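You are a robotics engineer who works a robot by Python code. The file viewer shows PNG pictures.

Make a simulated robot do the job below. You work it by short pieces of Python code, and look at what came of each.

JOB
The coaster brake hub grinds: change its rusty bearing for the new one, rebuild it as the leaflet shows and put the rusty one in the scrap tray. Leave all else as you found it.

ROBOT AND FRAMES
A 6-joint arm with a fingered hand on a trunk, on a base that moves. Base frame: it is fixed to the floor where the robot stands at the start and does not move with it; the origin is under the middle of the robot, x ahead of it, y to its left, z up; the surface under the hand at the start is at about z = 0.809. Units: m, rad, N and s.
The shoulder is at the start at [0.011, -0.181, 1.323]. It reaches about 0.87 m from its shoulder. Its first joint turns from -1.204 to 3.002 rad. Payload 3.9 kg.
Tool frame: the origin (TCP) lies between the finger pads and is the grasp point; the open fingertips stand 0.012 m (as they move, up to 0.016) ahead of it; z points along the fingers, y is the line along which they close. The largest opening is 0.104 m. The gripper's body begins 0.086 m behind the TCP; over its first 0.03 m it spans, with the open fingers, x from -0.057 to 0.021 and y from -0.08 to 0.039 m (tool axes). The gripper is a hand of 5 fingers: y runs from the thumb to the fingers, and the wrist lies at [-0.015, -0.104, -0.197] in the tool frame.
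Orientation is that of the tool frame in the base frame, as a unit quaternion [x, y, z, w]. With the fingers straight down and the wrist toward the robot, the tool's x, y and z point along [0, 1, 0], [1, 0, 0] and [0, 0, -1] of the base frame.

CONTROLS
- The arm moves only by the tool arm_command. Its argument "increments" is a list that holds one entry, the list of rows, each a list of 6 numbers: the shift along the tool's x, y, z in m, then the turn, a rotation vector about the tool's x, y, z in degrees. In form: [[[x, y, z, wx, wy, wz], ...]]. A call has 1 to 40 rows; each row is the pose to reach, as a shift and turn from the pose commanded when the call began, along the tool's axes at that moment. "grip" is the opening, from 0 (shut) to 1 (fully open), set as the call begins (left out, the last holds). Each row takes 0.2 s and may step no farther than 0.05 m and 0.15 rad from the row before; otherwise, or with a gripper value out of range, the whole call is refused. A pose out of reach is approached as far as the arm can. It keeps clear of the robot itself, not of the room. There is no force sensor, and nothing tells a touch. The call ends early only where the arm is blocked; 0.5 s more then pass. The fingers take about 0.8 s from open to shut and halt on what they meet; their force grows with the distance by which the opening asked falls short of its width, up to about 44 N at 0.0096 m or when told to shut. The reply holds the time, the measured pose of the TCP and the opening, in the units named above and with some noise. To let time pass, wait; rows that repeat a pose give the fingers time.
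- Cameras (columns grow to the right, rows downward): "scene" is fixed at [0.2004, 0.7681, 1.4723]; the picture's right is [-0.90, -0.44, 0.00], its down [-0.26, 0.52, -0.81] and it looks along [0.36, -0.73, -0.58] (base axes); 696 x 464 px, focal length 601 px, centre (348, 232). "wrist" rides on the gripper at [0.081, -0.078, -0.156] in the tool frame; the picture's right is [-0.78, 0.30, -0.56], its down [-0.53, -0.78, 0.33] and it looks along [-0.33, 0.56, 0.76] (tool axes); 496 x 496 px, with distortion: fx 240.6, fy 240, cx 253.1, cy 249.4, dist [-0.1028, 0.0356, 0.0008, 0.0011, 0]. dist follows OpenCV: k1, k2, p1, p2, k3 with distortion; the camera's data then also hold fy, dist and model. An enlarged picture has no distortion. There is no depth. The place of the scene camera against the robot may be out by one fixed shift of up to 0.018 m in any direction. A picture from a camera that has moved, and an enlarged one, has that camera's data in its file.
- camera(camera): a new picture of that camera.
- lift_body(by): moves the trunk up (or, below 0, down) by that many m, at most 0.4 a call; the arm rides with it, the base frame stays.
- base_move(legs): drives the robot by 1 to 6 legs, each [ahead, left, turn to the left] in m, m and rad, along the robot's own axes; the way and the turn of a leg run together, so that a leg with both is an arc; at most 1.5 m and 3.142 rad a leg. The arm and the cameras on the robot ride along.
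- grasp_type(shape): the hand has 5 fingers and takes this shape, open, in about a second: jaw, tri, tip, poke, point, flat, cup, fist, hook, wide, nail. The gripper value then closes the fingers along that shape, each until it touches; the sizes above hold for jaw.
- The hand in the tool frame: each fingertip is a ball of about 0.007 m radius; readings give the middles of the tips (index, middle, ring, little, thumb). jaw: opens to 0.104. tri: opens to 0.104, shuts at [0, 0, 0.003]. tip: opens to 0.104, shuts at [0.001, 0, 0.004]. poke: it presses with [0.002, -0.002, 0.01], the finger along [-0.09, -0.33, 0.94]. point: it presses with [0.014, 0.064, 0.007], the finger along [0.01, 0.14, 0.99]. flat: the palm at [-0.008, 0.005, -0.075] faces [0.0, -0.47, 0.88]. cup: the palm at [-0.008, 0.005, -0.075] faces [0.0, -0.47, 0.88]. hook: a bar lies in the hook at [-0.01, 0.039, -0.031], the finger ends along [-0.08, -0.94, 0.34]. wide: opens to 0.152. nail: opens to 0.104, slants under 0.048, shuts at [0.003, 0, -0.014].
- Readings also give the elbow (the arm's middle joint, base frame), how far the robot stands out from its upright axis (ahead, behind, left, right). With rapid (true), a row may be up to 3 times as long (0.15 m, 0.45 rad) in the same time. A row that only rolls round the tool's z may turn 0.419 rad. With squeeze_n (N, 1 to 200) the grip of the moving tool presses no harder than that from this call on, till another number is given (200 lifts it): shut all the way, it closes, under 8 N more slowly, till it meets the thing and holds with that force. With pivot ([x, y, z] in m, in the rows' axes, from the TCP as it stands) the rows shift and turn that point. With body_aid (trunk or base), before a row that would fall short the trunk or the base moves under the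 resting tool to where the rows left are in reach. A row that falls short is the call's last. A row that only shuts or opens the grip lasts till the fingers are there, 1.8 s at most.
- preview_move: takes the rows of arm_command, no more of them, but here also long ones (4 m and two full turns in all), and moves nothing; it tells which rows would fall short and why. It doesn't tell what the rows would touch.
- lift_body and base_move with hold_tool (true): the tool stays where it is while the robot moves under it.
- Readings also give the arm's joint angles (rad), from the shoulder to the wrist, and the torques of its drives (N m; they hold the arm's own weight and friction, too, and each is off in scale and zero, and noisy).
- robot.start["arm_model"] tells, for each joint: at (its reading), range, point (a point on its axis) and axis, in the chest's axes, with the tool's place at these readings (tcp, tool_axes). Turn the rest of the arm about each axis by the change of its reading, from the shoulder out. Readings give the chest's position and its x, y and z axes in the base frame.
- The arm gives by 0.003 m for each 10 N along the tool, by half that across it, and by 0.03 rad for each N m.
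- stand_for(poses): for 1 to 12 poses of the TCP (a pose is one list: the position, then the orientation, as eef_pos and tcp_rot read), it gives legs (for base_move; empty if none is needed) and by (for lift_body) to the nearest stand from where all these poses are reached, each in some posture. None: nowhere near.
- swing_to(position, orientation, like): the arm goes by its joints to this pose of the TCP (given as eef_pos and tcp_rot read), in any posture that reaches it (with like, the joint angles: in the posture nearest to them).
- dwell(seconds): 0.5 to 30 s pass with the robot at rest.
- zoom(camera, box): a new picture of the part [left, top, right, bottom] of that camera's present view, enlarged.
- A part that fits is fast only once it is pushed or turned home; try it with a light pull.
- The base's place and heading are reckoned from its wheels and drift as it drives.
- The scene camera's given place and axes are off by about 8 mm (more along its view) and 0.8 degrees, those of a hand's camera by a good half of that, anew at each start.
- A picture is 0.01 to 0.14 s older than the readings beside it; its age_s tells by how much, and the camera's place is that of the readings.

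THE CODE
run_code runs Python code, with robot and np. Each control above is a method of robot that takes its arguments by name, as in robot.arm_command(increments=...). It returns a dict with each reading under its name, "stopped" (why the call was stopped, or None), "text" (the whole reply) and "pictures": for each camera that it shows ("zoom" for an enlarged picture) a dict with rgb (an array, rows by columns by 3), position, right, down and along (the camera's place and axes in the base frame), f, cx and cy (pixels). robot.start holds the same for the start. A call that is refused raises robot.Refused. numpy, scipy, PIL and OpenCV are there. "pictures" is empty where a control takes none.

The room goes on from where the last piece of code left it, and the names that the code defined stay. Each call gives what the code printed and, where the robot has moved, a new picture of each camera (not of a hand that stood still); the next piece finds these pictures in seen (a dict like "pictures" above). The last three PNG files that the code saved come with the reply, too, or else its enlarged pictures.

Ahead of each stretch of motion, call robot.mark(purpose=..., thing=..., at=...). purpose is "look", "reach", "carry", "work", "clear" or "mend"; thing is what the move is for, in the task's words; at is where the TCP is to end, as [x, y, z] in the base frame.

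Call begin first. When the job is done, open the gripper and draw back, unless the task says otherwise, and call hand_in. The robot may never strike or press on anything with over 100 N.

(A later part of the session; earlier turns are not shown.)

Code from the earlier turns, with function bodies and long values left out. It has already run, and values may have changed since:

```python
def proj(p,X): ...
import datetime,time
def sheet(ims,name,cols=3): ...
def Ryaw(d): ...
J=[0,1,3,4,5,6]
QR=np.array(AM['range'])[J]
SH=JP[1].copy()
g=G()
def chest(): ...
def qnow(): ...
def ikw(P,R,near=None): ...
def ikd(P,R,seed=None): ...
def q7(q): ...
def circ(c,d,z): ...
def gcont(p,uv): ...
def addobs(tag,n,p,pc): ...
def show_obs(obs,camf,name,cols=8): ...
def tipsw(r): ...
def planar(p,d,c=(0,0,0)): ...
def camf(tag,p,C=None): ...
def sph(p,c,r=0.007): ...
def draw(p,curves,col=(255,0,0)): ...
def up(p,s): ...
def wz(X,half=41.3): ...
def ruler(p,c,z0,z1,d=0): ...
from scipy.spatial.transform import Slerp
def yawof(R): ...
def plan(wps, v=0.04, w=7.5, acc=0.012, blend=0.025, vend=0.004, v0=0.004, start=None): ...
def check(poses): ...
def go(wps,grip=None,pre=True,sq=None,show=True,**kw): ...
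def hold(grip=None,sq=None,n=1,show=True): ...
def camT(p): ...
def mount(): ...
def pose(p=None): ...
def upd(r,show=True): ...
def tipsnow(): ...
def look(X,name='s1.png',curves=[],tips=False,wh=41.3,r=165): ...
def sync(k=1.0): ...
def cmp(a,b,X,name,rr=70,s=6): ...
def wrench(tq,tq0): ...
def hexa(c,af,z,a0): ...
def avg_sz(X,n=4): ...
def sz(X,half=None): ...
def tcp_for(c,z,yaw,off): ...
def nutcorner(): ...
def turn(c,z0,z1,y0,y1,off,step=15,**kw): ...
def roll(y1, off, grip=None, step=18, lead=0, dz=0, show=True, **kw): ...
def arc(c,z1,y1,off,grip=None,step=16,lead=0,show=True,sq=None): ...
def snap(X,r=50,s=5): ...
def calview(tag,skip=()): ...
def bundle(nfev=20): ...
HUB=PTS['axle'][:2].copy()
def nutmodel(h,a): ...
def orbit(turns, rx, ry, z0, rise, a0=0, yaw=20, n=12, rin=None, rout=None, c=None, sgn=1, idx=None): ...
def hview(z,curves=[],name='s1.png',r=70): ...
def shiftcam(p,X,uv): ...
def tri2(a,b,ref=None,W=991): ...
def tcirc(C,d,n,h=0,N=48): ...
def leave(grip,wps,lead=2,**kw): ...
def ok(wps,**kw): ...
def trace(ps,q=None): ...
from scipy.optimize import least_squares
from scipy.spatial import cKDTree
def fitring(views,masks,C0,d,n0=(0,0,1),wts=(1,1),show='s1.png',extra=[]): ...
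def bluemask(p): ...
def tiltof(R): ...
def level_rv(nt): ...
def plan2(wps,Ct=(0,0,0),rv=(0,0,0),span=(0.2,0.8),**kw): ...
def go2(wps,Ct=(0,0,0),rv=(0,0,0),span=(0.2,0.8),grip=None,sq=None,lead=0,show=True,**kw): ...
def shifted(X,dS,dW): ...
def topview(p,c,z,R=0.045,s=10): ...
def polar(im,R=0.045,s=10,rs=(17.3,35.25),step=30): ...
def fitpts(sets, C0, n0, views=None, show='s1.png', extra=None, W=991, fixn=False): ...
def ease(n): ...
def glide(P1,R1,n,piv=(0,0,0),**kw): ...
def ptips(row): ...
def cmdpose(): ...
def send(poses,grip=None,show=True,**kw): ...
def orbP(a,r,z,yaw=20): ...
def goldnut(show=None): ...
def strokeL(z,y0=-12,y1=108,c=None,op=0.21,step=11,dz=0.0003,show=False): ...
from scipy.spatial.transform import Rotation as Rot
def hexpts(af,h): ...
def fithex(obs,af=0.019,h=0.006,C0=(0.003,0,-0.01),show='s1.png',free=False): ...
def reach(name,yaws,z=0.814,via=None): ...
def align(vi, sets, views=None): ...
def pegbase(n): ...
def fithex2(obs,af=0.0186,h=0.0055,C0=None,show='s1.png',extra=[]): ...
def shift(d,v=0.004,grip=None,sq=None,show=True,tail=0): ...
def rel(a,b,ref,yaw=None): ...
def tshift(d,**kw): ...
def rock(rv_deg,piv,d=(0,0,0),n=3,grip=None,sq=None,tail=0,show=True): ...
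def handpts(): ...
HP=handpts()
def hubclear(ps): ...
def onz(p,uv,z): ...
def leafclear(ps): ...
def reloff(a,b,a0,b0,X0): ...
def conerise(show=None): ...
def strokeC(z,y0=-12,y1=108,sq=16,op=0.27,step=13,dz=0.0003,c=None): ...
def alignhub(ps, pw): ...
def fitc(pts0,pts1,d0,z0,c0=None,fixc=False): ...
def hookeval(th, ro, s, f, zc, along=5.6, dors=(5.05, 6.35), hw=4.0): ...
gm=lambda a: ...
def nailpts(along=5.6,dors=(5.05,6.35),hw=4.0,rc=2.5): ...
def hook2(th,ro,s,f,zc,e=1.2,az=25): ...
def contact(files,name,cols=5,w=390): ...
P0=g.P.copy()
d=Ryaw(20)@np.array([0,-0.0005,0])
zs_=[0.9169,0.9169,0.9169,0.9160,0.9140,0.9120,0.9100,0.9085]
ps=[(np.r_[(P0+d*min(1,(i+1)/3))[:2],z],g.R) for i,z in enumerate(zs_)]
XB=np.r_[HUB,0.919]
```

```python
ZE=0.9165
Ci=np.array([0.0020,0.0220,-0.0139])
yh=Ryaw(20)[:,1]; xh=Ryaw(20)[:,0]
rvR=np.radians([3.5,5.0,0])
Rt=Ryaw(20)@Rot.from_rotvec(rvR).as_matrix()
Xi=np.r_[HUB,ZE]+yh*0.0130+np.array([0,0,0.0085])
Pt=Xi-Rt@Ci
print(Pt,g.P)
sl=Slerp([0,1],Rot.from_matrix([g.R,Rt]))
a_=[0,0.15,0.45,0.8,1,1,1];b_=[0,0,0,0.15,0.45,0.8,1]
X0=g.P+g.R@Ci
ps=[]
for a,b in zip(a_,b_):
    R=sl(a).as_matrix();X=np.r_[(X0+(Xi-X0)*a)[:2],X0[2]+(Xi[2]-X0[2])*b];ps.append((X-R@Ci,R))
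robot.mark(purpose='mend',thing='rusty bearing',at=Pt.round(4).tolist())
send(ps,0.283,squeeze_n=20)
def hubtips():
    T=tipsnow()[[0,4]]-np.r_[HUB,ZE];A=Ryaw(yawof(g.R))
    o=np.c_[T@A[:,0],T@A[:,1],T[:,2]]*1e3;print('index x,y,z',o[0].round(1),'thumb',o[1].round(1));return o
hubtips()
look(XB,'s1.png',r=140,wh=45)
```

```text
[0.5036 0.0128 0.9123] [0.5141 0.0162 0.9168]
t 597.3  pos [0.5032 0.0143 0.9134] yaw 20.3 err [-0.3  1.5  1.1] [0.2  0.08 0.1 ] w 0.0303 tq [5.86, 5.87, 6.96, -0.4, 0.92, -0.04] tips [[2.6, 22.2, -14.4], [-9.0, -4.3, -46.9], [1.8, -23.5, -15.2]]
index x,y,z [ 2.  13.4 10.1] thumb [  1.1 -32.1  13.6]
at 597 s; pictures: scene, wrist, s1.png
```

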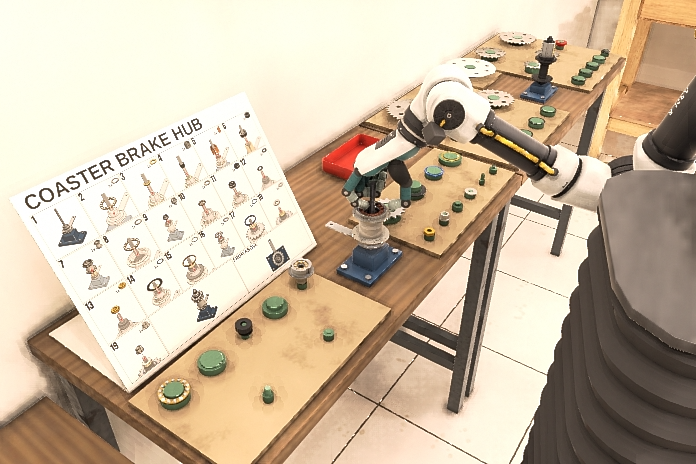

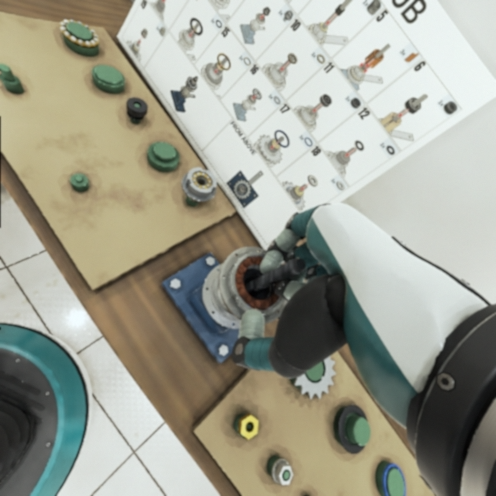

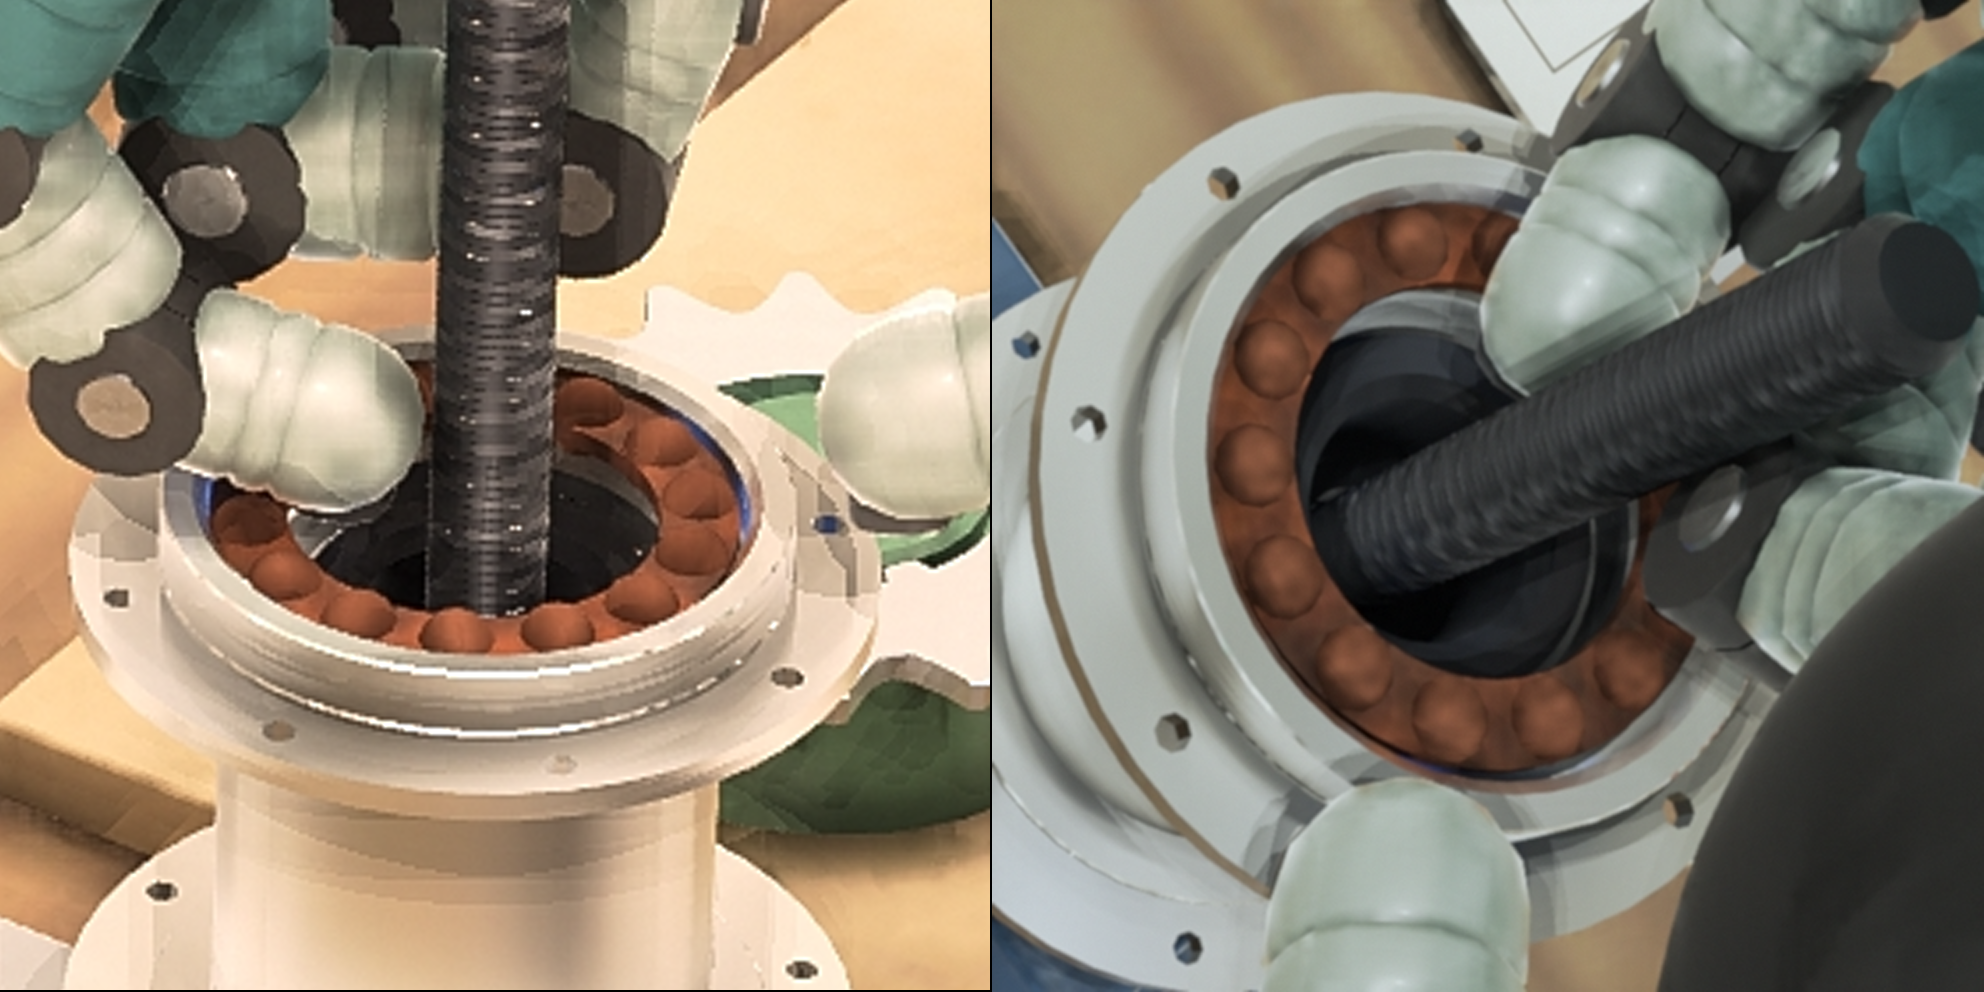

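```python
P0=g.P.copy()
steps=[(-0.8,0,-1.5),(-1.5,0,-3.0),(-1.5,0.2,-4.0),(-1.5,1.2,-4.0),(-1.5,2.2,-3.9),(-1.5,3.2,-3.7),(-1.5,4.2,-3.5)]
ps=[(P0+(xh*a+yh*b+np.array([0,0,c]))*1e-3,g.R) for a,b,c in steps]
robot.mark(purpose='work',thing='rusty bearing',at=ps[-1][0].round(4).tolist())
send(ps)
hubtips()
look(XB,'s1.png',r=140,wh=45)
```

```text
t 599.2  pos [0.5068 0.0132 0.9125] yaw 20.2 err [-1.3  0.3  3.6] [ 0.31 -0.42  0.08] w 0.0284 tq [5.53, 5.4, 5.34, -0.37, 0.79, -0.11] tips [[1.8, 20.1, -14.1], [-9.0, -4.3, -46.9], [1.8, -23.5, -15.2]]
index x,y,z [-1.  14.1  9.1] thumb [ -1.2 -29.4  12.5]
at 599 s; pictures: scene, wrist, s1.png
```

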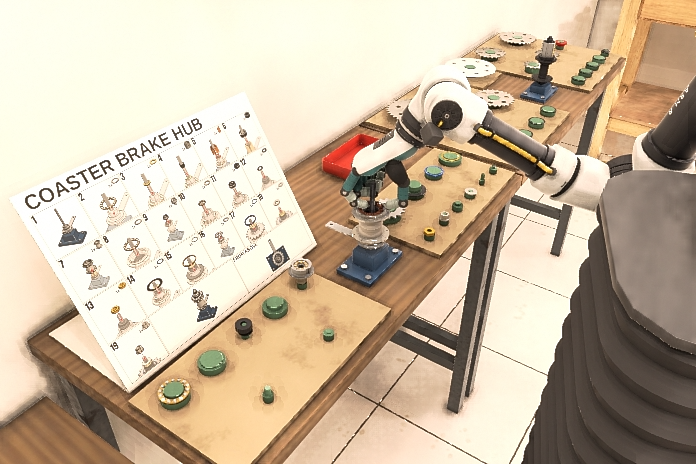

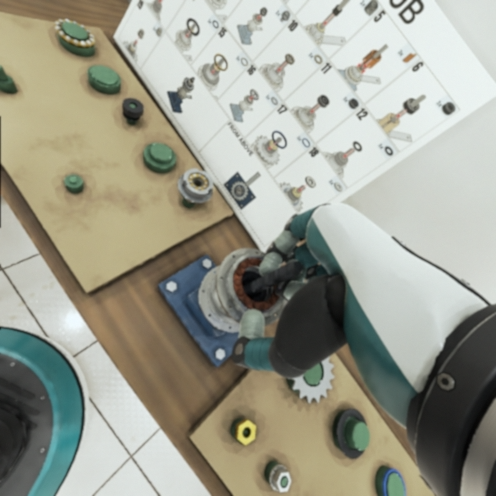

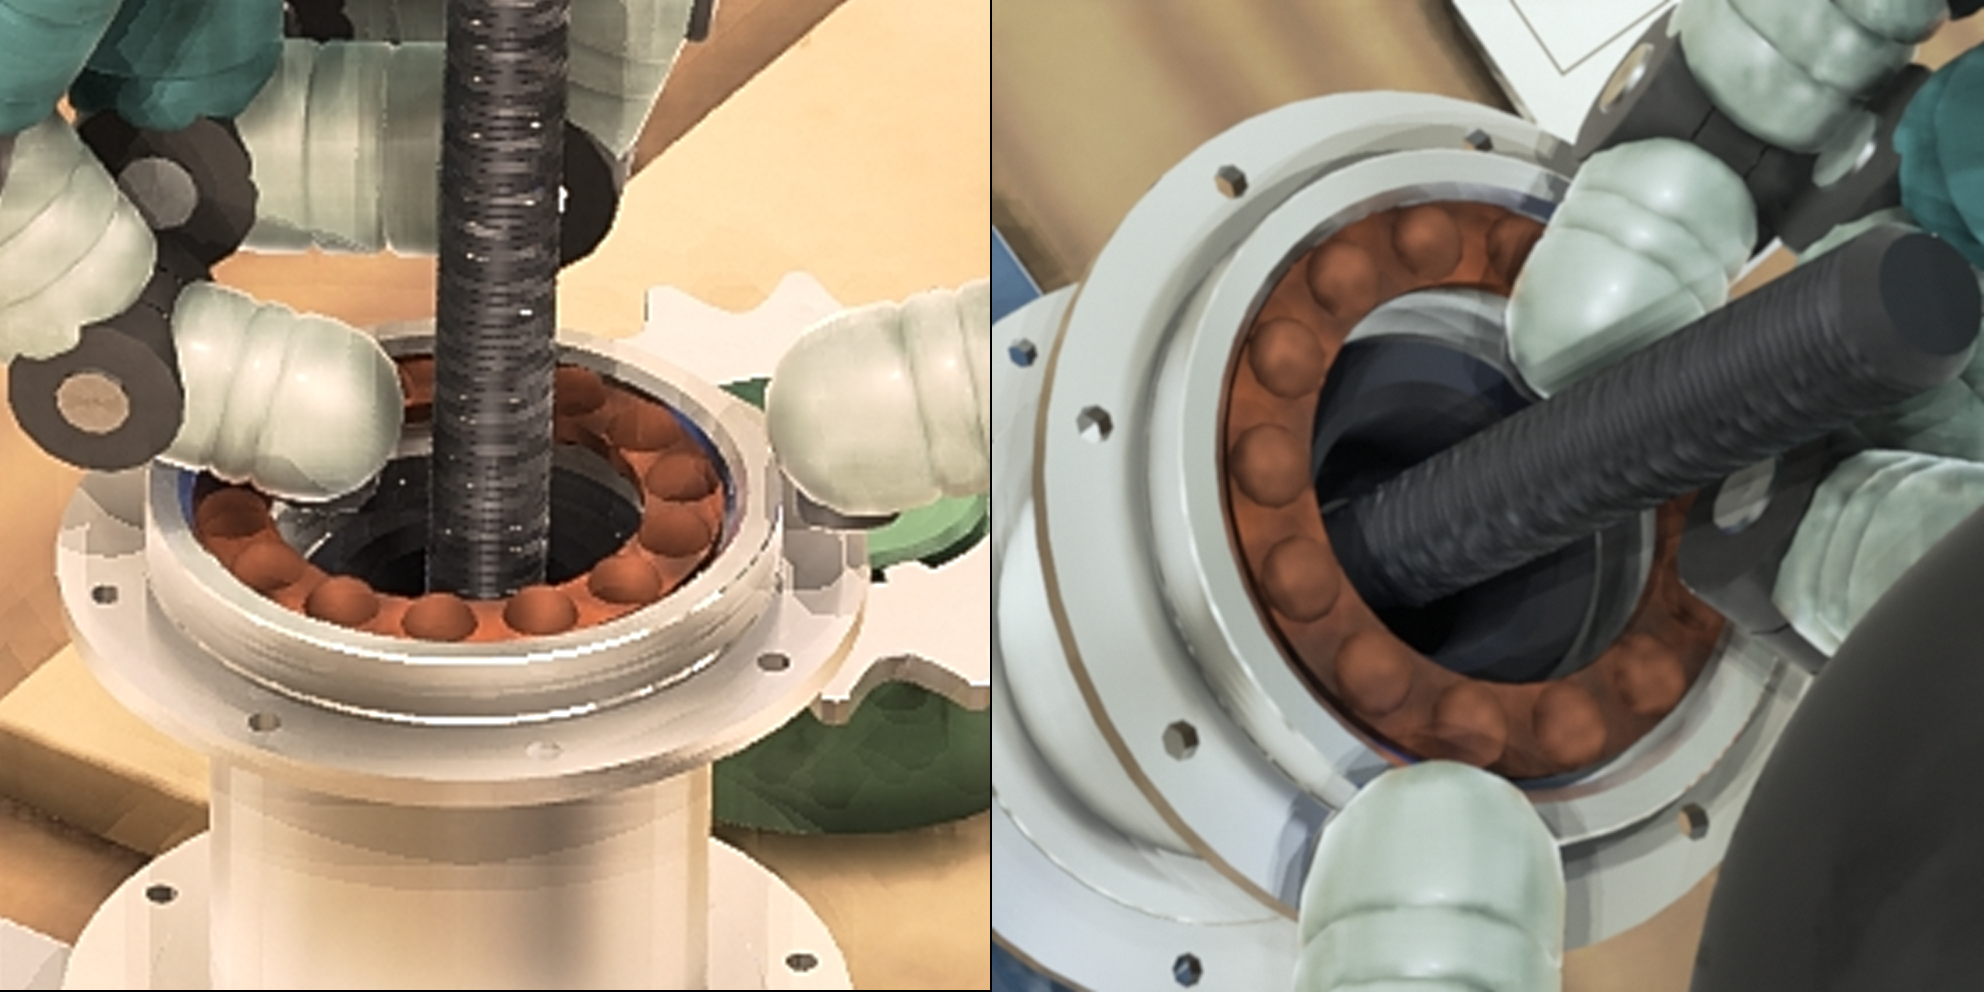

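```python
robot.mark(purpose='work',thing='rusty bearing',at=(g.P+yh*0.0012).round(4).tolist())
tshift([0,1.2,0],v=0.0005,grip=0.283+0.036)
hubtips()
look(XB,'s1.png',r=140,wh=45)
```

```text
t 600.2  pos [0.5059 0.0133 0.9134] yaw 20.2 err [-3.3  0.   4.5] [ 0.28 -0.33  0.02] w 0.0319 tq [7.03, 3.74, 6.1, -0.11, 1.7, -0.01] tips [[2.1, 22.0, -14.9], [-9.0, -4.3, -46.9], [1.6, -23.6, -14.7]]
index x,y,z [-0.4 15.3 10.7] thumb [ -0.9 -30.3  12.9]
at 600 s; pictures: scene, wrist, s1.png
```

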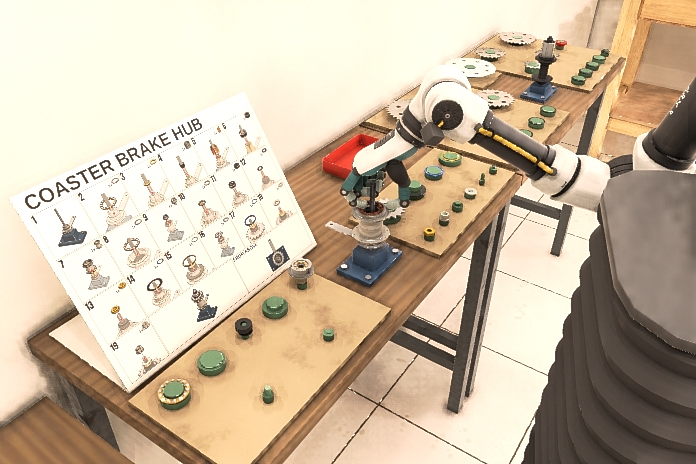

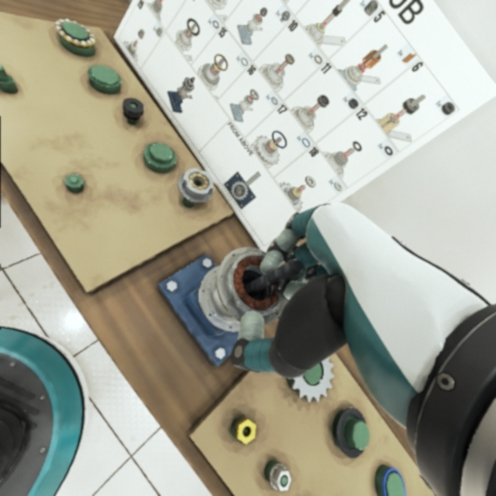

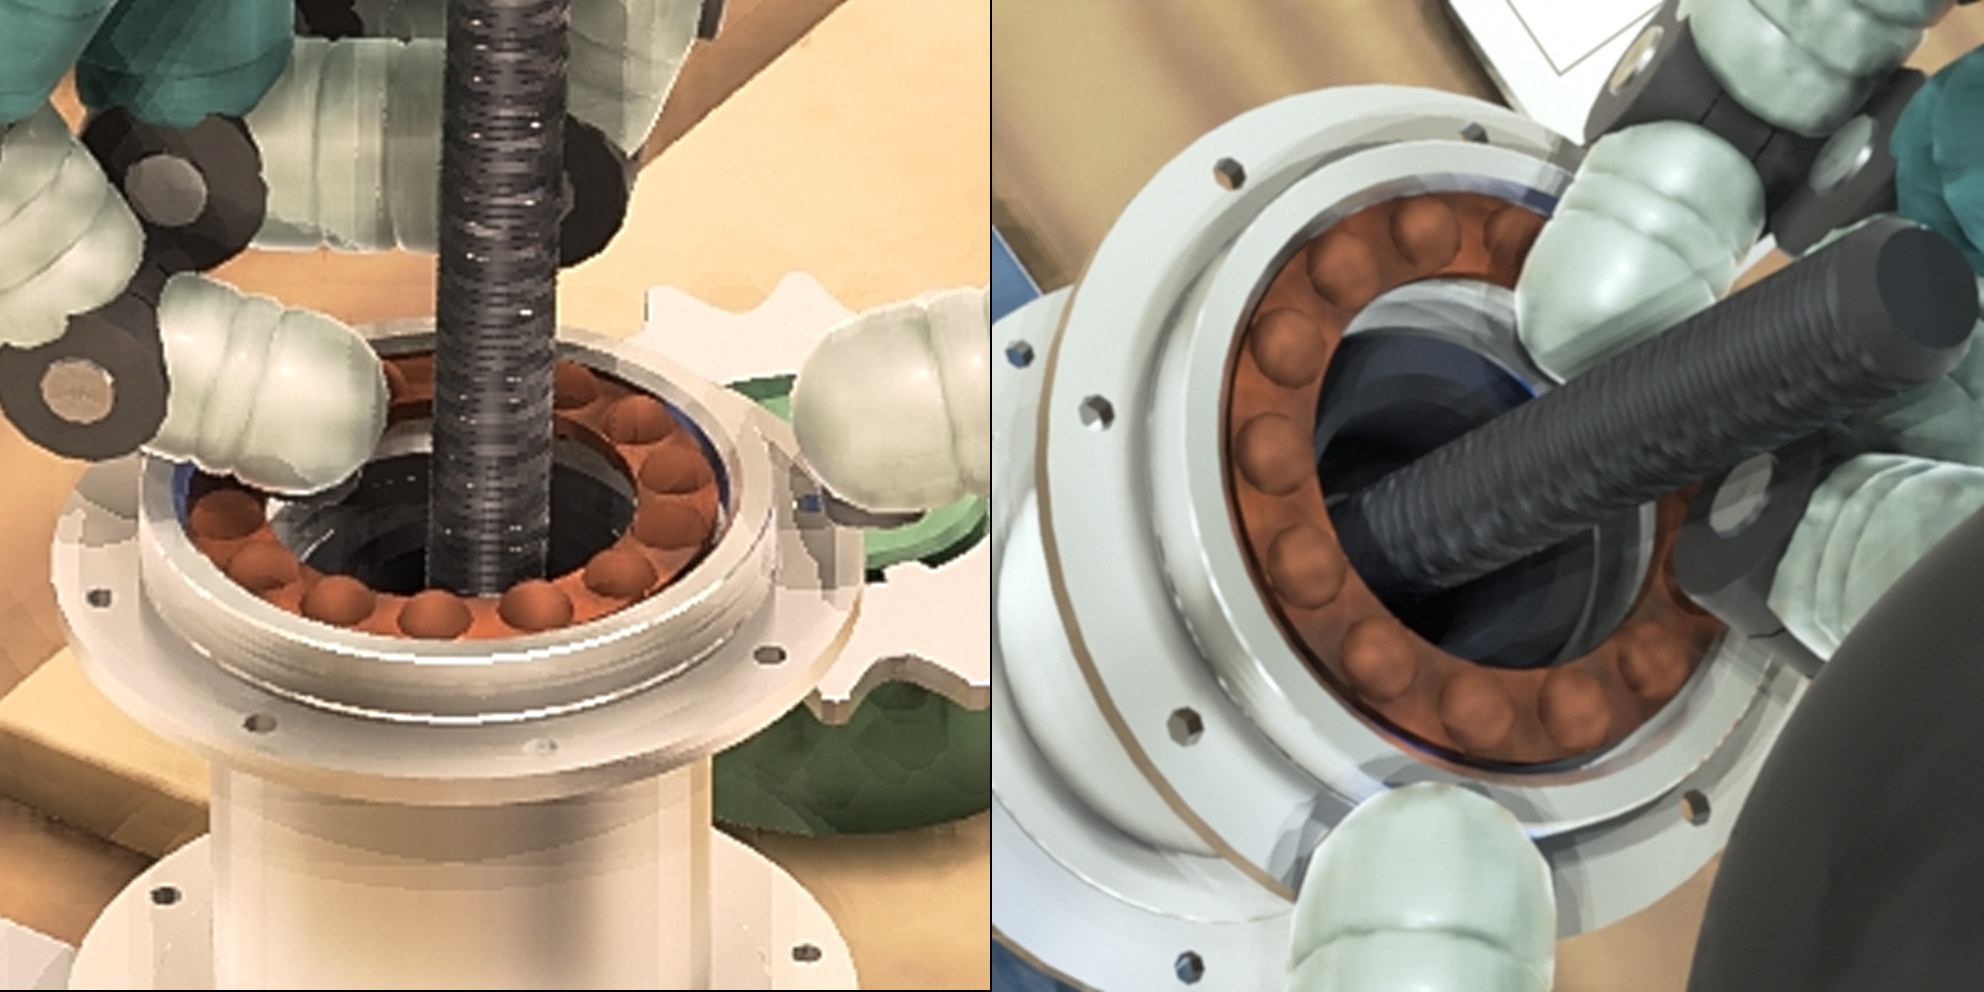

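```python
tqF=[5.9,5.3,-0.4,7.05,-0.5,0.85,-0.1]
print(wrench(g.r['joint torques'],tqF))
robot.mark(purpose='work',thing='rusty bearing',at=(g.P+yh*0.003-[0,0,0.003]).round(4).tolist())
P0=g.P.copy()
steps=[(0,0.6,-1.2),(0,1.4,-2.4),(0,2.2,-3.0),(0,3.2,-3.0),(0,4.2,-3.0)]
send([(P0+(xh*a+yh*b+np.array([0,0,c]))*1e-3,g.R) for a,b,c in steps],squeeze_n=30)
print(wrench(g.r['joint torques'],tqF))
hubtips()
look(XB,'s1.png',r=140,wh=45)
```

```text
[ 5.4504  2.9037 -4.0102 -0.0367]
t 601.7  pos [0.5131 0.0167 0.9139] yaw 20.2 err [-0.  2.  8.] [ 0.59 -0.78  0.06] w 0.0351 tq [4.17, 3.15, 2.31, 0.0, -0.21, -0.15] tips [[1.7, 27.2, -13.5], [-9.0, -4.3, -46.9], [1.6, -23.6, -14.7]]
[ -0.3331   1.2102 -10.6981  -0.0354]
index x,y,z [ 0.  28.2  9.7] thumb [ -0.2 -22.5  13.2]
at 602 s; pictures: scene, wrist, s1.png
```

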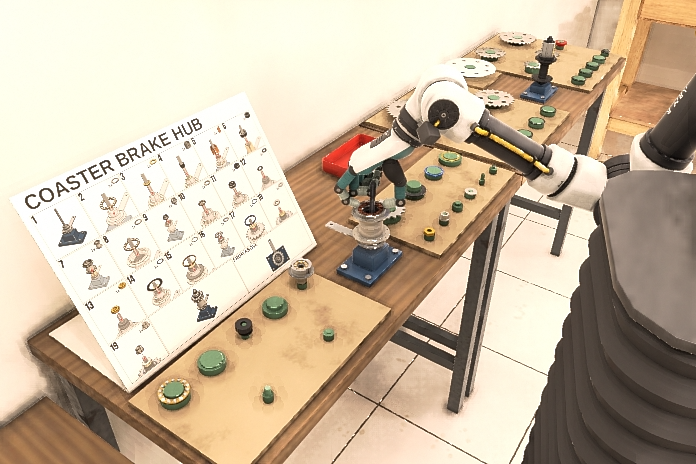

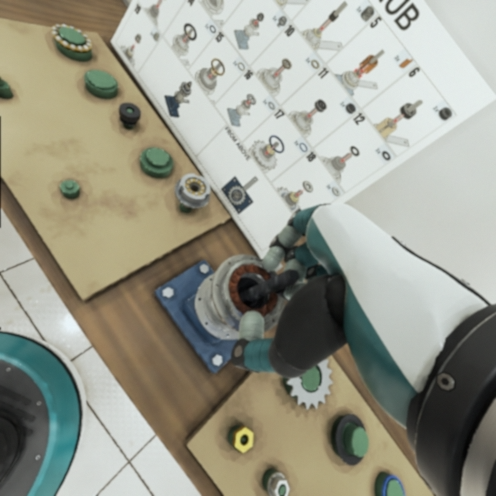

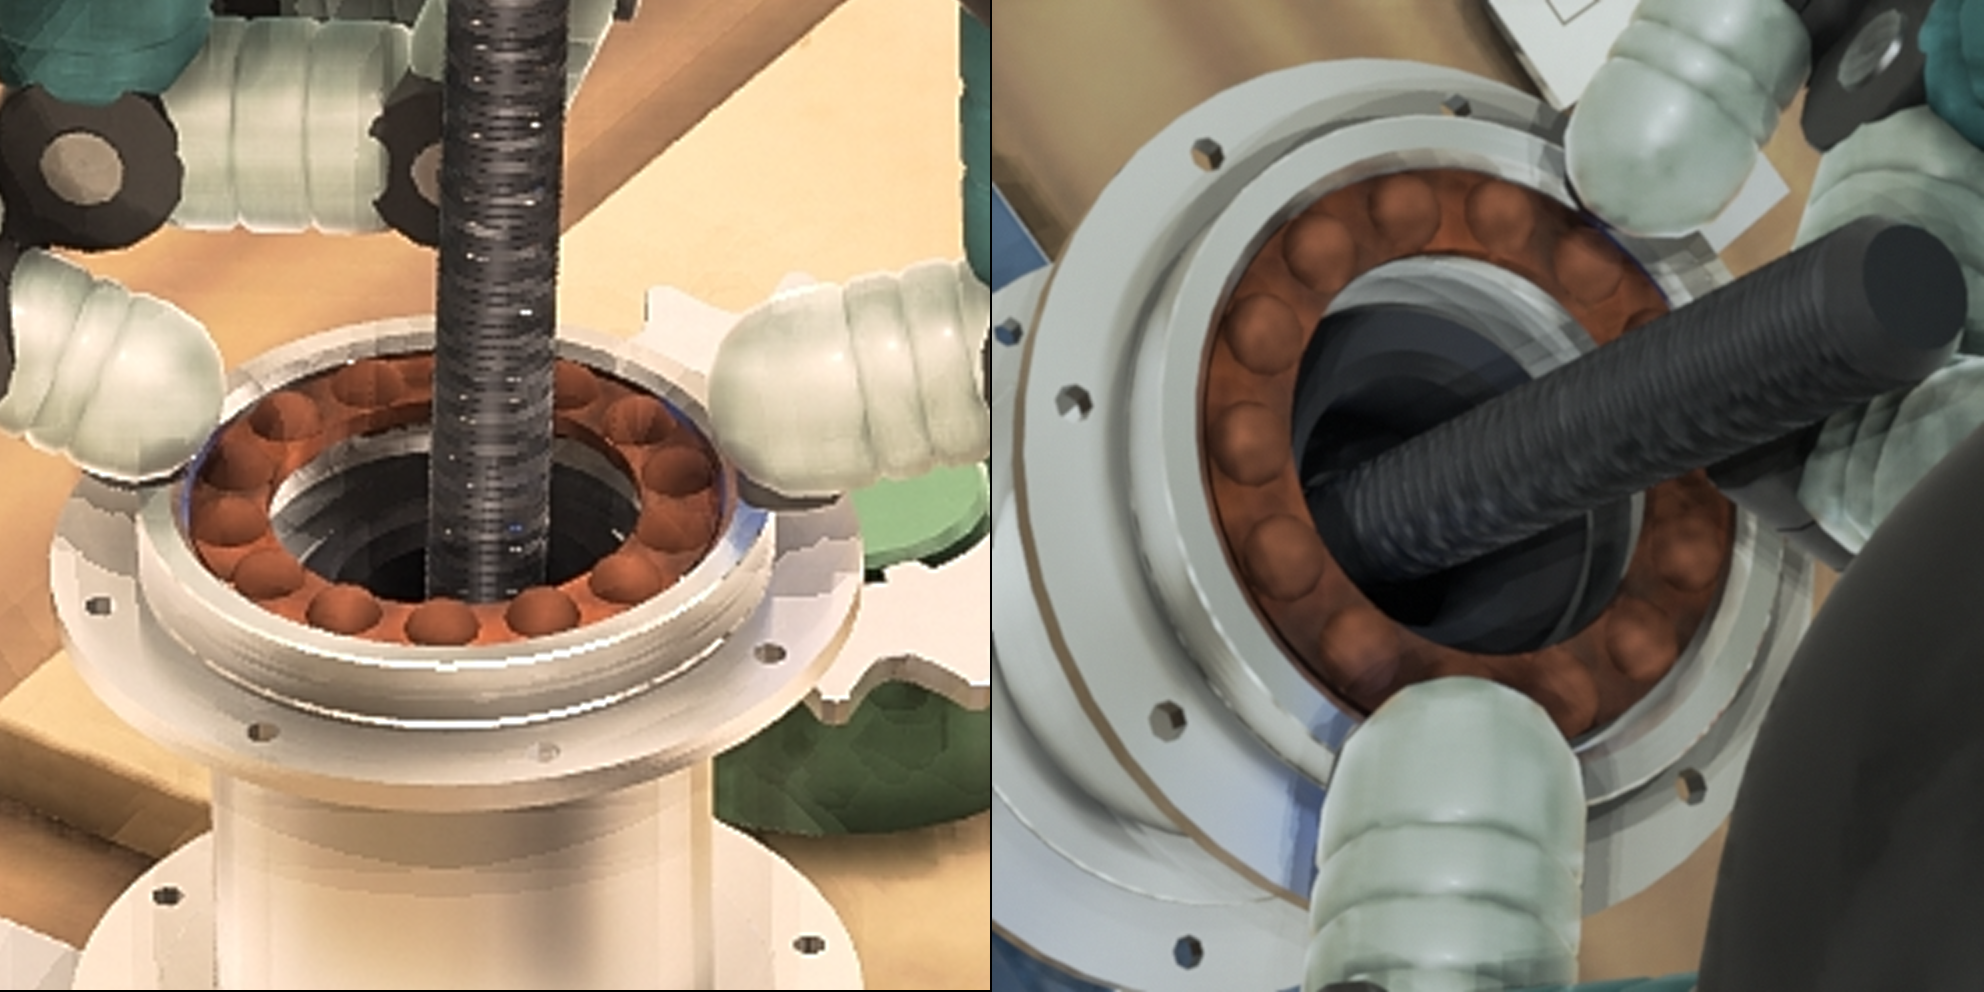

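```python
print(J,QR,robot.start['arm_model'])
a=sz(np.r_[HUB,0.872]);a=camf('S',a)
cs=[circ(HUB,z,r) for z,r in []]
sheet([up(a,2.8)['rgb']] if False else [draw(up(a,2),[])],'s2.png')
```

```text
[0, 1, 3, 4, 5, 6] [[-1.1519  2.9671]
 [-0.4014  2.5656]
 [ 0.0349  2.5133]
 [-2.8623  2.8623]
 [-2.0071  2.0071]
 [-3.002   3.002 ]] {'at': [-0.49707, 1.88373, 0.0, 2.13611, 0.79884, -0.5805, 1.20009], 'range': [[-1.15192, 2.96706], [-0.40143, 2.56563], [0.0, 0.0], [0.03491, 2.51327], [-2.86234, 2.86234], [-2.00713, 2.00713], [-3.00197, 3.00197]], 'point': [[0.0395, -0.1066, 0.0015], [0.0395, -0.1763, 0.0017], [0.0541, -0.2706, 0.029], [0.1143, -0.4908, 0.0783], [0.1965, -0.4656, 0.0243], [0.3791, -0.3832, -0.054], [0.4123, -0.3835, -0.0978]], 'axis': [[0.0, -1.0, 0.0038], [-0.8792, 0.0018, 0.4765], [0.0, 0.0, 0.0], [0.4533, 0.3111, 0.8353], [0.6638, 0.5075, -0.5493], [0.7424, -0.3588, 0.5657], [0.6045, -0.0053, -0.7966]], 'slides': [False, False, False, False, False, False, False], 'tcp': [0.4842, -0.3695, -0.2509], 'tool_axes': [[0.0002, 1.0, -0.0065], [1.0, -0.0002, 0.0033], [0.0033, -0.0065, -1.0]]}
at 602 s; pictures: s2.png
```

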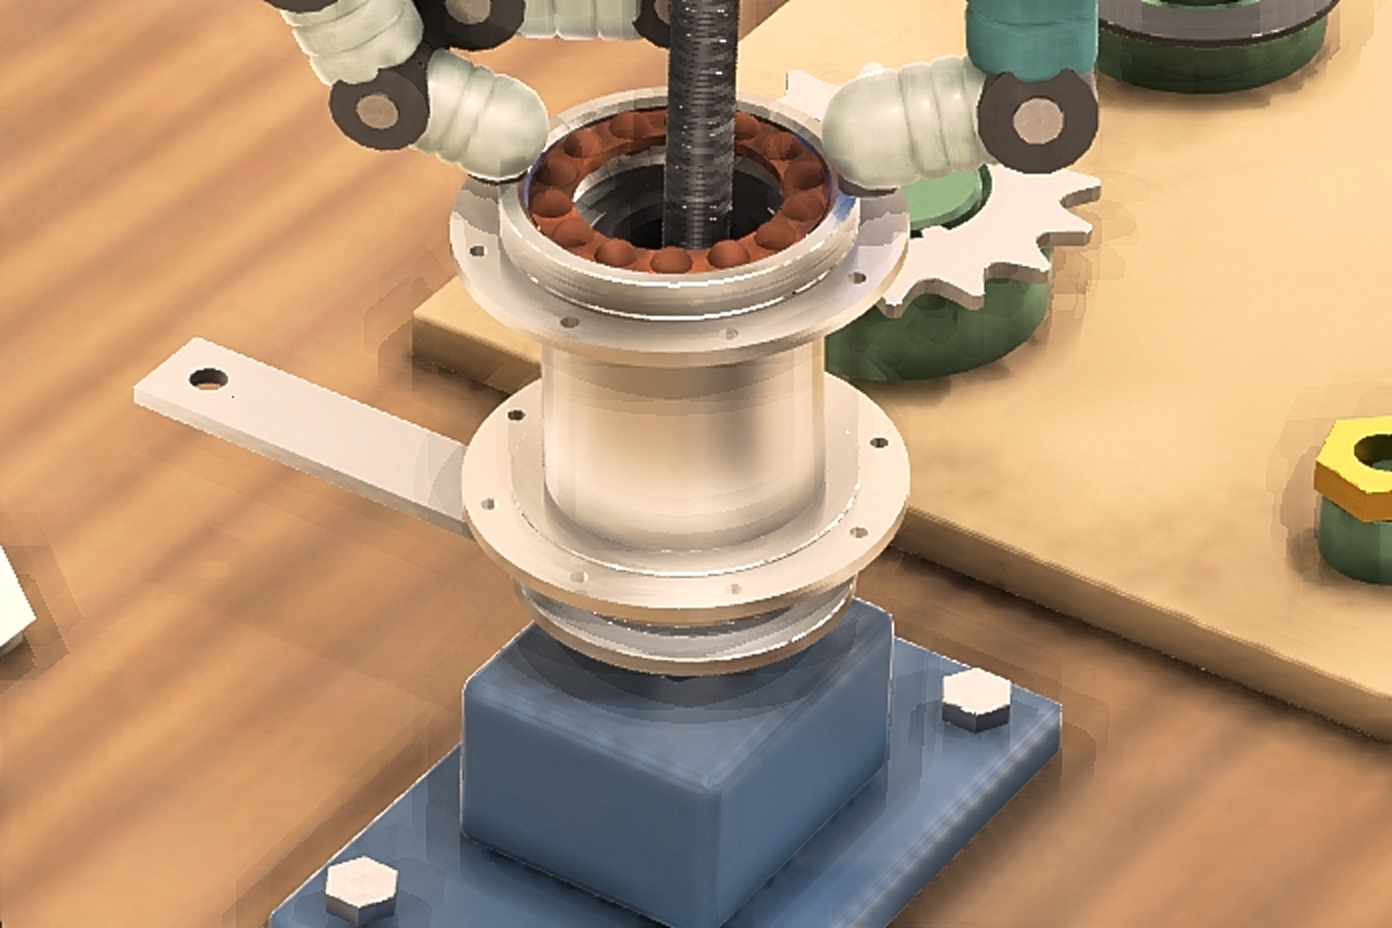

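```python
print(g.r['time_s'],g.P,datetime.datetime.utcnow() if hasattr(datetime,'datetime') else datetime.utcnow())
a2=up(a,2)
def fit_circ(p,pts,d0,z0,c0=HUB):
    # centre kept on the line of sight's vertical plane through the hub
    r_=np.array(p['right'])[:2]
    def res(x):
        c=np.array(c0)+r_*x[2]
        u=proj(p,tcirc(np.r_[c,x[1]],x[0],[0,0,1],N=720));return cKDTree(u).query(np.array(pts,float))[0]
    s=least_squares(res,[d0,z0,0],x_scale=1e-3,diff_step=1e-4,method='trf',jac=lambda x:np.stack([(res(x+e*2e-4)-res(x-e*2e-4))/4e-4 for e in np.eye(3)],1))
    return s.x,np.sqrt((s.fun**2).mean())
print('top flange',fit_circ(a2,[(450,222),(908,222),(680,352),(520,315),(840,315)],0.065,0.912))
print('rim',fit_circ(a2,[(501,188),(858,185),(680,285),(660,87)],0.05,0.919))
print('low flange',fit_circ(a2,[(462,470),(909,468),(685,609),(530,570),(840,568)],0.065,0.867))
print('barrel foot',fit_circ(a2,[(546,470),(824,468),(685,548)],0.04,0.868))
print('cone disc',fit_circ(a2,[(514,562),(857,562),(685,662)],0.05,0.85))
def Rside(az,el,roll=0):
    # fingers point along azimuth az, dipping by el; index side up
    z=np.array([np.cos(np.radians(az))*np.cos(np.radians(el)),np.sin(np.radians(az))*np.cos(np.radians(el)),-np.sin(np.radians(el))])
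    y=np.cross(z,[0,0,1.]);y/=np.linalg.norm(y);x=np.cross(y,z)
    return np.c_[x,y,z]@Rot.from_euler('z',roll,degrees=True).as_matrix()
c_,A_=chest()
print('now',qnow(),'shoulder',c_+A_@SH)
for el in (0,15,30):
  for az in range(0,131,15):
    o=[]
    for z in (0.889,0.95,1.012):
        s=ikw(np.r_[HUB,z],Rside(az,el));o.append([q.round(2).tolist() for q in s if q[4]<0.3 or True][:3])
    print(el,az,[len(x) for x in o],o[0][:2])
```

```text
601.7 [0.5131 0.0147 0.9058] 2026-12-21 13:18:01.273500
top flange (array([ 0.064 ,  0.9135, -0.003 ]), np.float64(1.6979188007477413))
rim (array([ 0.0497,  0.9196, -0.003 ]), np.float64(0.45845093289625505))
low flange (array([ 0.0641,  0.87  , -0.0009]), np.float64(2.923707864355248))
barrel foot (array([ 0.0398,  0.8712, -0.0008]), np.float64(0.19477775566147923))
cone disc (array([ 0.0496,  0.8548, -0.0002]), np.float64(0.37191384937859256))
now [ 0.113  0.209  1.955  0.333 -1.457  0.002] shoulder [ 0.0644 -0.0111  1.3231]
0 0 [2, 1, 0] [[-0.13, -0.29, 1.54, -1.99, -0.88, -2.93], [-0.13, -0.29, 1.54, 1.15, 0.88, 0.21]]
0 15 [2, 1, 2] [[-0.23, -0.18, 1.65, -1.98, -0.6, -2.87], [-0.23, -0.18, 1.65, 1.17, 0.6, 0.27]]
0 30 [2, 1, 2] [[-0.28, -0.04, 1.69, -2.04, -0.37, -2.68], [-0.28, -0.04, 1.69, 1.1, 0.37, 0.46]]
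0 45 [2, 1, 2] [[-0.28, 0.11, 1.66, -2.6, -0.21, -1.99], [-0.28, 0.11, 1.66, 0.54, 0.21, 1.15]]
0 60 [2, 2, 2] [[-0.24, 0.25, 1.57, 2.72, -0.3, -0.92], [-0.24, 0.25, 1.57, -0.42, 0.3, 2.22]]
0 75 [2, 2, 1] [[-0.13, 0.35, 1.41, 2.4, -0.57, -0.54], [-0.13, 0.35, 1.41, -0.74, 0.57, 2.6]]
0 90 [2, 2, 1] [[0.05, 0.39, 1.17, 2.25, -0.91, -0.42], [0.05, 0.39, 1.17, -0.89, 0.91, 2.72]]
0 105 [2, 2, 1] [[0.32, 0.39, 0.78, 2.1, -1.3, -0.43], [0.32, 0.39, 0.78, -1.04, 1.3, 2.71]]
0 120 [0, 2, 1] []
15 0 [2, 0, 0] [[-0.17, -0.34, 1.75, -1.62, -0.84, 2.79], [-0.17, -0.34, 1.75, 1.52, 0.84, -0.35]]
15 15 [2, 2, 2] [[-0.27, -0.22, 1.86, -1.39, -0.59, 2.64], [-0.27, -0.22, 1.86, 1.75, 0.59, -0.5]]
15 30 [2, 2, 2] [[-0.32, -0.05, 1.9, -1.04, -0.4, 2.44], [-0.32, -0.05, 1.9, 2.1, 0.4, -0.7]]
15 45 [2, 2, 1] [[-0.33, 0.13, 1.87, -0.51, -0.22, 2.06], [-0.33, 0.13, 1.87, 2.63, 0.22, -1.08]]
15 60 [2, 2, 1] [[-0.29, 0.3, 1.78, 1.02, -0.16, 0.66], [-0.29, 0.3, 1.78, -2.12, 0.16, -2.48]]
15 75 [1, 2, 2] [[-0.2, 0.41, 1.64, 1.78, -0.4, -0.04]]
15 90 [2, 1, 2] [[-0.05, 0.45, 1.43, 1.92, -0.74, -0.19], [-0.05, 0.45, 1.43, -1.22, 0.74, 2.95]]
15 105 [2, 1, 1] [[0.17, 0.45, 1.15, 1.9, -1.11, -0.29], [0.17, 0.45, 1.15, -1.25, 1.11, 2.85]]
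15 120 [2, 2, 1] [[0.49, 0.41, 0.71, 1.77, -1.48, -0.46], [0.49, 0.41, 0.71, -1.38, 1.48, 2.68]]
30 0 [2, 0, 0] [[-0.15, -0.38, 1.89, -1.31, -0.97, 2.29], [-0.15, -0.38, 1.89, 1.83, 0.97, -0.85]]
30 15 [2, 2, 0] [[-0.24, -0.26, 1.99, -1.0, -0.8, 2.06], [-0.24, -0.26, 1.99, 2.14, 0.8, -1.08]]
30 30 [2, 2, 2] [[-0.3, -0.08, 2.04, -0.63, -0.69, 1.84], [-0.3, -0.08, 2.04, 2.51, 0.69, -1.31]]
30 45 [1, 1, 1] [[-0.32, 0.13, 2.03, -0.22, -0.58, 1.61]]
30 60 [2, 1, 1] [[-0.3, 0.31, 1.95, 0.3, -0.47, 1.23], [-0.3, 0.31, 1.95, -2.84, 0.47, -1.91]]
30 75 [2, 2, 3] [[-0.23, 0.44, 1.82, 0.98, -0.49, 0.62], [-0.23, 0.44, 1.82, -2.16, 0.49, -2.52]]
30 90 [2, 2, 3] [[-0.1, 0.49, 1.64, 1.45, -0.69, 0.14], [-0.1, 0.49, 1.64, -1.7, 0.69, -3.0]]
30 105 [1, 1, 2] [[0.08, 0.49, 1.42, 1.61, -1.0, -0.12]]
30 120 [2, 1, 1] [[0.31, 0.45, 1.14, 1.6, -1.33, -0.32], [0.31, 0.45, 1.14, -1.54, 1.33, 2.82]]
at 602 s; pictures: none, as the robot has not moved
```

```python
def Rpour(psi,tilt,spin,el):
    # shell's mouth points along azimuth psi, 'tilt' from straight up
    R=Rside(psi,el);y=R[:,1]
    n0=np.array([0,0,1.]);ax=np.cross(n0,[np.cos(np.radians(psi)),np.sin(np.radians(psi)),0])
    Rt=Rot.from_rotvec(ax*np.radians(tilt)).as_matrix();n=Rt@n0
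    return Rot.from_rotvec(n*np.radians(spin)).as_matrix()@Rt@R
def lowest(P,R):
    X=P+HP[:,:3]@R.T;return (X[:,2]-HP[:,3])
print('grip and lift')
for el in (15,20,25):
  for az in (70,80,90,100):
    R=Rside(az,el);sl=Slerp([0,1],Rot.from_matrix([g.R,R]));Pg=np.r_[HUB,0.890]
    pre=Pg-R[:,2]*0.05
    ps=[(g.P+(pre-g.P)*t,sl(t).as_matrix()) for t in np.linspace(0,1,15)]+[(Pg,R)]+[(Pg+[0,0,h],R) for h in np.linspace(0.01,0.125,12)]
    em,dm,m5,Q=trace(ps)
    print(el,az,'err %.4f step %.2f m5 %.2f'%(em,dm,m5),Q[15].round(2),Q[-1].round(2),'low %.3f'%lowest(Pg,R).min())
print('pour')
for el in (20,):
  for psi in (30,50,70,90,110):
    for spin in (-30,-15,0,15,30):
      o=[]
      for tilt in (70,90,115):
        R=Rpour(psi,tilt,spin,el);P=np.array([0.675,-0.335,0.845]);q,e=ikd(P,R,np.array([0.2,0.5,1.3,0.3,-1.3,0.3]) if not o else o[-1][0]);o.append((q,e))
      print(psi,spin,[round(e,3) for q,e in o],o[-1][0].round(2),'low %.3f'%lowest(P,R).min(),leafclear([(P,R)]))
```

```text
grip and lift
15 70 err 0.0001 step 0.74 m5 0.23 [-0.26  0.51  1.76  1.63 -0.27  0.24] [-0.34  0.61  2.09  0.74 -0.31  1.24] low 0.842
15 80 err 0.0001 step 0.34 m5 0.30 [-0.17  0.6   1.62  1.97 -0.49 -0.04] [-0.3   0.82  2.04  1.41 -0.3   0.76] low 0.842
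15 90 err 0.0000 step 0.19 m5 0.49 [-0.06  0.62  1.47  2.04 -0.74 -0.14] [-0.18  0.91  1.9   1.97 -0.49  0.29] low 0.842
15 100 err 0.0000 step 0.14 m5 0.79 [ 0.08  0.6   1.3   2.02 -1.   -0.2 ] [-0.04  0.87  1.74  2.07 -0.79  0.15] low 0.842
20 70 err 0.0001 step 0.22 m5 0.20 [-0.27  0.46  1.81  1.22 -0.31  0.55] [-0.33  0.62  2.12  0.64 -0.4   1.3 ] low 0.846
20 80 err 0.0001 step 0.36 m5 0.37 [-0.19  0.58  1.71  1.68 -0.47  0.18] [-0.29  0.8   2.07  1.17 -0.37  0.93] low 0.846
20 90 err 0.0000 step 0.22 m5 0.49 [-0.08  0.62  1.56  1.87 -0.7  -0.02] [-0.19  0.91  1.96  1.73 -0.49  0.47] low 0.846
20 100 err 0.0000 step 0.13 m5 0.76 [ 0.05  0.61  1.4   1.92 -0.95 -0.13] [-0.05  0.88  1.8   1.94 -0.76  0.23] low 0.846
25 70 err 0.0000 step 0.20 m5 0.27 [-0.26  0.43  1.84  0.95 -0.38  0.72] [-0.31  0.62  2.15  0.57 -0.51  1.33] low 0.850
25 80 err 0.0001 step 0.27 m5 0.39 [-0.2   0.56  1.77  1.4  -0.49  0.37] [-0.28  0.79  2.1   1.01 -0.46  1.03] low 0.850
25 90 err 0.0000 step 0.23 m5 0.53 [-0.1   0.62  1.64  1.68 -0.67  0.1 ] [-0.2   0.9   2.01  1.52 -0.53  0.62] low 0.850
25 100 err 0.0001 step 0.14 m5 0.76 [ 0.02  0.62  1.49  1.79 -0.91 -0.06] [-0.06  0.89  1.86  1.8  -0.76  0.32] low 0.850
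pour
30 -30 [np.float64(0.06), np.float64(0.323), np.float64(0.331)] [ 1.25  0.35  0.03 -1.66 -1.14  1.95] low 0.818 -126
30 -15 [np.float64(0.01), np.float64(0.288), np.float64(0.374)] [ 1.35  0.37  0.03 -1.41 -1.05  1.68] low 0.844 -133
30 0 [np.float64(0.038), np.float64(0.082), np.float64(0.12)] [ 0.98  0.33  0.03 -0.76 -1.15  0.95] low 0.849 -144
30 15 [np.float64(0.063), np.float64(0.1), np.float64(0.164)] [ 1.05  0.34  0.03 -0.5  -1.3   0.67] low 0.835 -160
30 30 [np.float64(0.117), np.float64(0.148), np.float64(0.178)] [ 0.85  0.39  0.5  -0.27 -1.62  0.51] low 0.820 -179
50 -30 [np.float64(0.0), np.float64(0.077), np.float64(0.286)] [ 0.87  0.39  0.03 -1.72 -0.89  1.73] low 0.818 -108
50 -15 [np.float64(0.0), np.float64(0.103), np.float64(0.295)] [ 1.07  0.38  0.03 -1.49 -0.84  1.47] low 0.844 -119
50 0 [np.float64(0.015), np.float64(0.046), np.float64(0.371)] [ 1.23  0.39  0.03 -1.21 -0.87  1.18] low 0.849 -128
50 15 [np.float64(0.062), np.float64(0.079), np.float64(0.122)] [ 1.01  0.34  0.03 -0.59 -1.07  0.51] low 0.835 -139
50 30 [np.float64(0.125), np.float64(0.131), np.float64(0.155)] [ 0.85  0.36  0.46 -0.34 -1.45  0.25] low 0.820 -151
70 -30 [np.float64(0.0), np.float64(0.0), np.float64(0.025)] [ 0.73  0.48  0.03 -2.1  -0.59  1.98] low 0.818 -98
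70 -15 [np.float64(0.0), np.float64(0.0), np.float64(0.086)] [ 0.87  0.44  0.03 -1.67 -0.53  1.48] low 0.844 -112
70 0 [np.float64(0.015), np.float64(0.021), np.float64(0.2)] [ 1.08  0.42  0.03 -1.35 -0.59  1.09] low 0.849 -124
70 15 [np.float64(0.071), np.float64(0.061), np.float64(0.08)] [ 0.97  0.35  0.03 -0.66 -0.83  0.35] low 0.835 -132
70 30 [np.float64(0.134), np.float64(0.112), np.float64(0.122)] [ 0.83  0.34  0.43 -0.38 -1.24  0.02] low 0.820 -144
90 -30 [np.float64(0.0), np.float64(0.027), np.float64(0.0)] [ 0.35  0.61  0.88  2.06  0.24 -2.17] low 0.818 -83
90 -15 [np.float64(0.0), np.float64(0.0), np.float64(0.0)] [ 0.49  0.52  0.45 -1.4  -0.23  1.17] low 0.844 -99
90 0 [np.float64(0.037), np.float64(0.001), np.float64(0.0)] [ 0.74  0.44  0.23 -0.89 -0.4   0.49] low 0.849 -113
90 15 [np.float64(0.089), np.float64(0.045), np.float64(0.041)] [ 0.93  0.39  0.03 -0.67 -0.59  0.15] low 0.835 -123
90 30 [np.float64(0.141), np.float64(0.094), np.float64(0.089)] [ 1.    0.35  0.03 -0.52 -0.84 -0.09] low 0.820 -131
110 -30 [np.float64(0.053), np.float64(0.002), np.float64(0.0)] [ 0.47  0.73  0.47  2.66 -0.44 -2.83] low 0.818 -65
110 -15 [np.float64(0.058), np.float64(0.0), np.float64(0.0)] [ 0.38  0.55  0.77  0.31 -0.09 -0.63] low 0.844 -81
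110 0 [np.float64(0.074), np.float64(0.006), np.float64(0.0)] [ 0.5   0.5   0.67 -0.09 -0.35 -0.39] low 0.849 -96
110 15 [np.float64(0.102), np.float64(0.038), np.float64(0.0)] [ 0.83  0.44  0.19 -0.43 -0.41 -0.27] low 0.835 -111
110 30 [np.float64(0.138), np.float64(0.065), np.float64(0.052)] [ 0.96  0.38  0.03 -0.49 -0.62 -0.35] low 0.820 -127
at 602 s; pictures: none, as the robot has not moved
```

```python
FP=np.array([(9,27,3.5,7.5),(-9,27,3.5,7.5),(9,38,-16,8.5),(-9,38,-16,8.5),(9,46,-38,9),(-9,46,-38,9),(10,36,-80,11),(-45,30,-75,11),(-45,25,-35,9),(-28,25,-32,9),(0,-27,3,8.5),(0,-38,-18,9),(0,-48,-45,14),(0,-55,-75,20)])*1e-3
HP2=np.vstack([FP,HP[:18],HP[26:]]);print(len(HP),HP[18:26,:3].round(3).tolist())
def low2(P,R):
    X=P+HP2[:,:3]@R.T;z=X[:,2]-HP2[:,3];return z[:14].min(),z[14:].min()
EL=20
nt_=np.array([np.cos(np.radians(EL)),0,-np.sin(np.radians(EL))])
qtop=np.array([-0.19,0.91,1.96,1.73,-0.49,0.47])
MO=np.array([0.676,-0.308,0.842])
res=[]
for psi in range(0,200,15):
  for spin in range(-105,31,15):
    o=[]
    for tilt in (75,95,115):
        R=Rpour(psi,tilt,spin,EL);P=MO+[0,0,(115-tilt)*0.0005]-R@nt_*0.03
        s=[q for q in ikw(P,R) if q[4]<-0.25 and q[2]>0.35]
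        if not s:break
        o.append((s[0],low2(P,R)))
    if len(o)==3:print(psi,spin,o[0][0].round(2),o[2][0].round(2),np.round([x[1] for x in o],3).min(0))
```

```text
32 [[-0.017, -0.068, -0.03], [-0.017, -0.068, -0.06], [-0.058, 0.06, -0.03], [-0.058, 0.06, -0.06], [0.007, -0.068, -0.03], [0.007, -0.068, -0.06], [0.024, 0.06, -0.03], [0.024, 0.06, -0.06]]
60 -30 [ 0.33  0.5   1.06 -0.59 -0.72  1.21] [ 0.6   0.33  0.63 -1.28 -0.85  1.05] [0.83  0.828]
75 -45 [ 0.29  0.51  0.91 -1.3  -0.41  1.91] [ 0.44  0.4   0.63 -1.95 -0.61  1.78] [0.825 0.796]
75 -30 [ 0.3   0.58  1.01 -0.35 -0.43  0.97] [ 0.41  0.41  0.87 -1.17 -0.61  0.95] [0.83  0.828]
75 -15 [ 0.44  0.62  0.92  0.19 -0.61  0.38] [ 0.53  0.41  0.83 -0.79 -0.77  0.51] [0.836 0.856]
90 -15 [ 0.56  0.65  0.68  0.78 -0.5  -0.38] [ 0.41  0.48  0.95 -0.56 -0.54  0.29] [0.836 0.856]
at 602 s; pictures: none, as the robot has not moved
```

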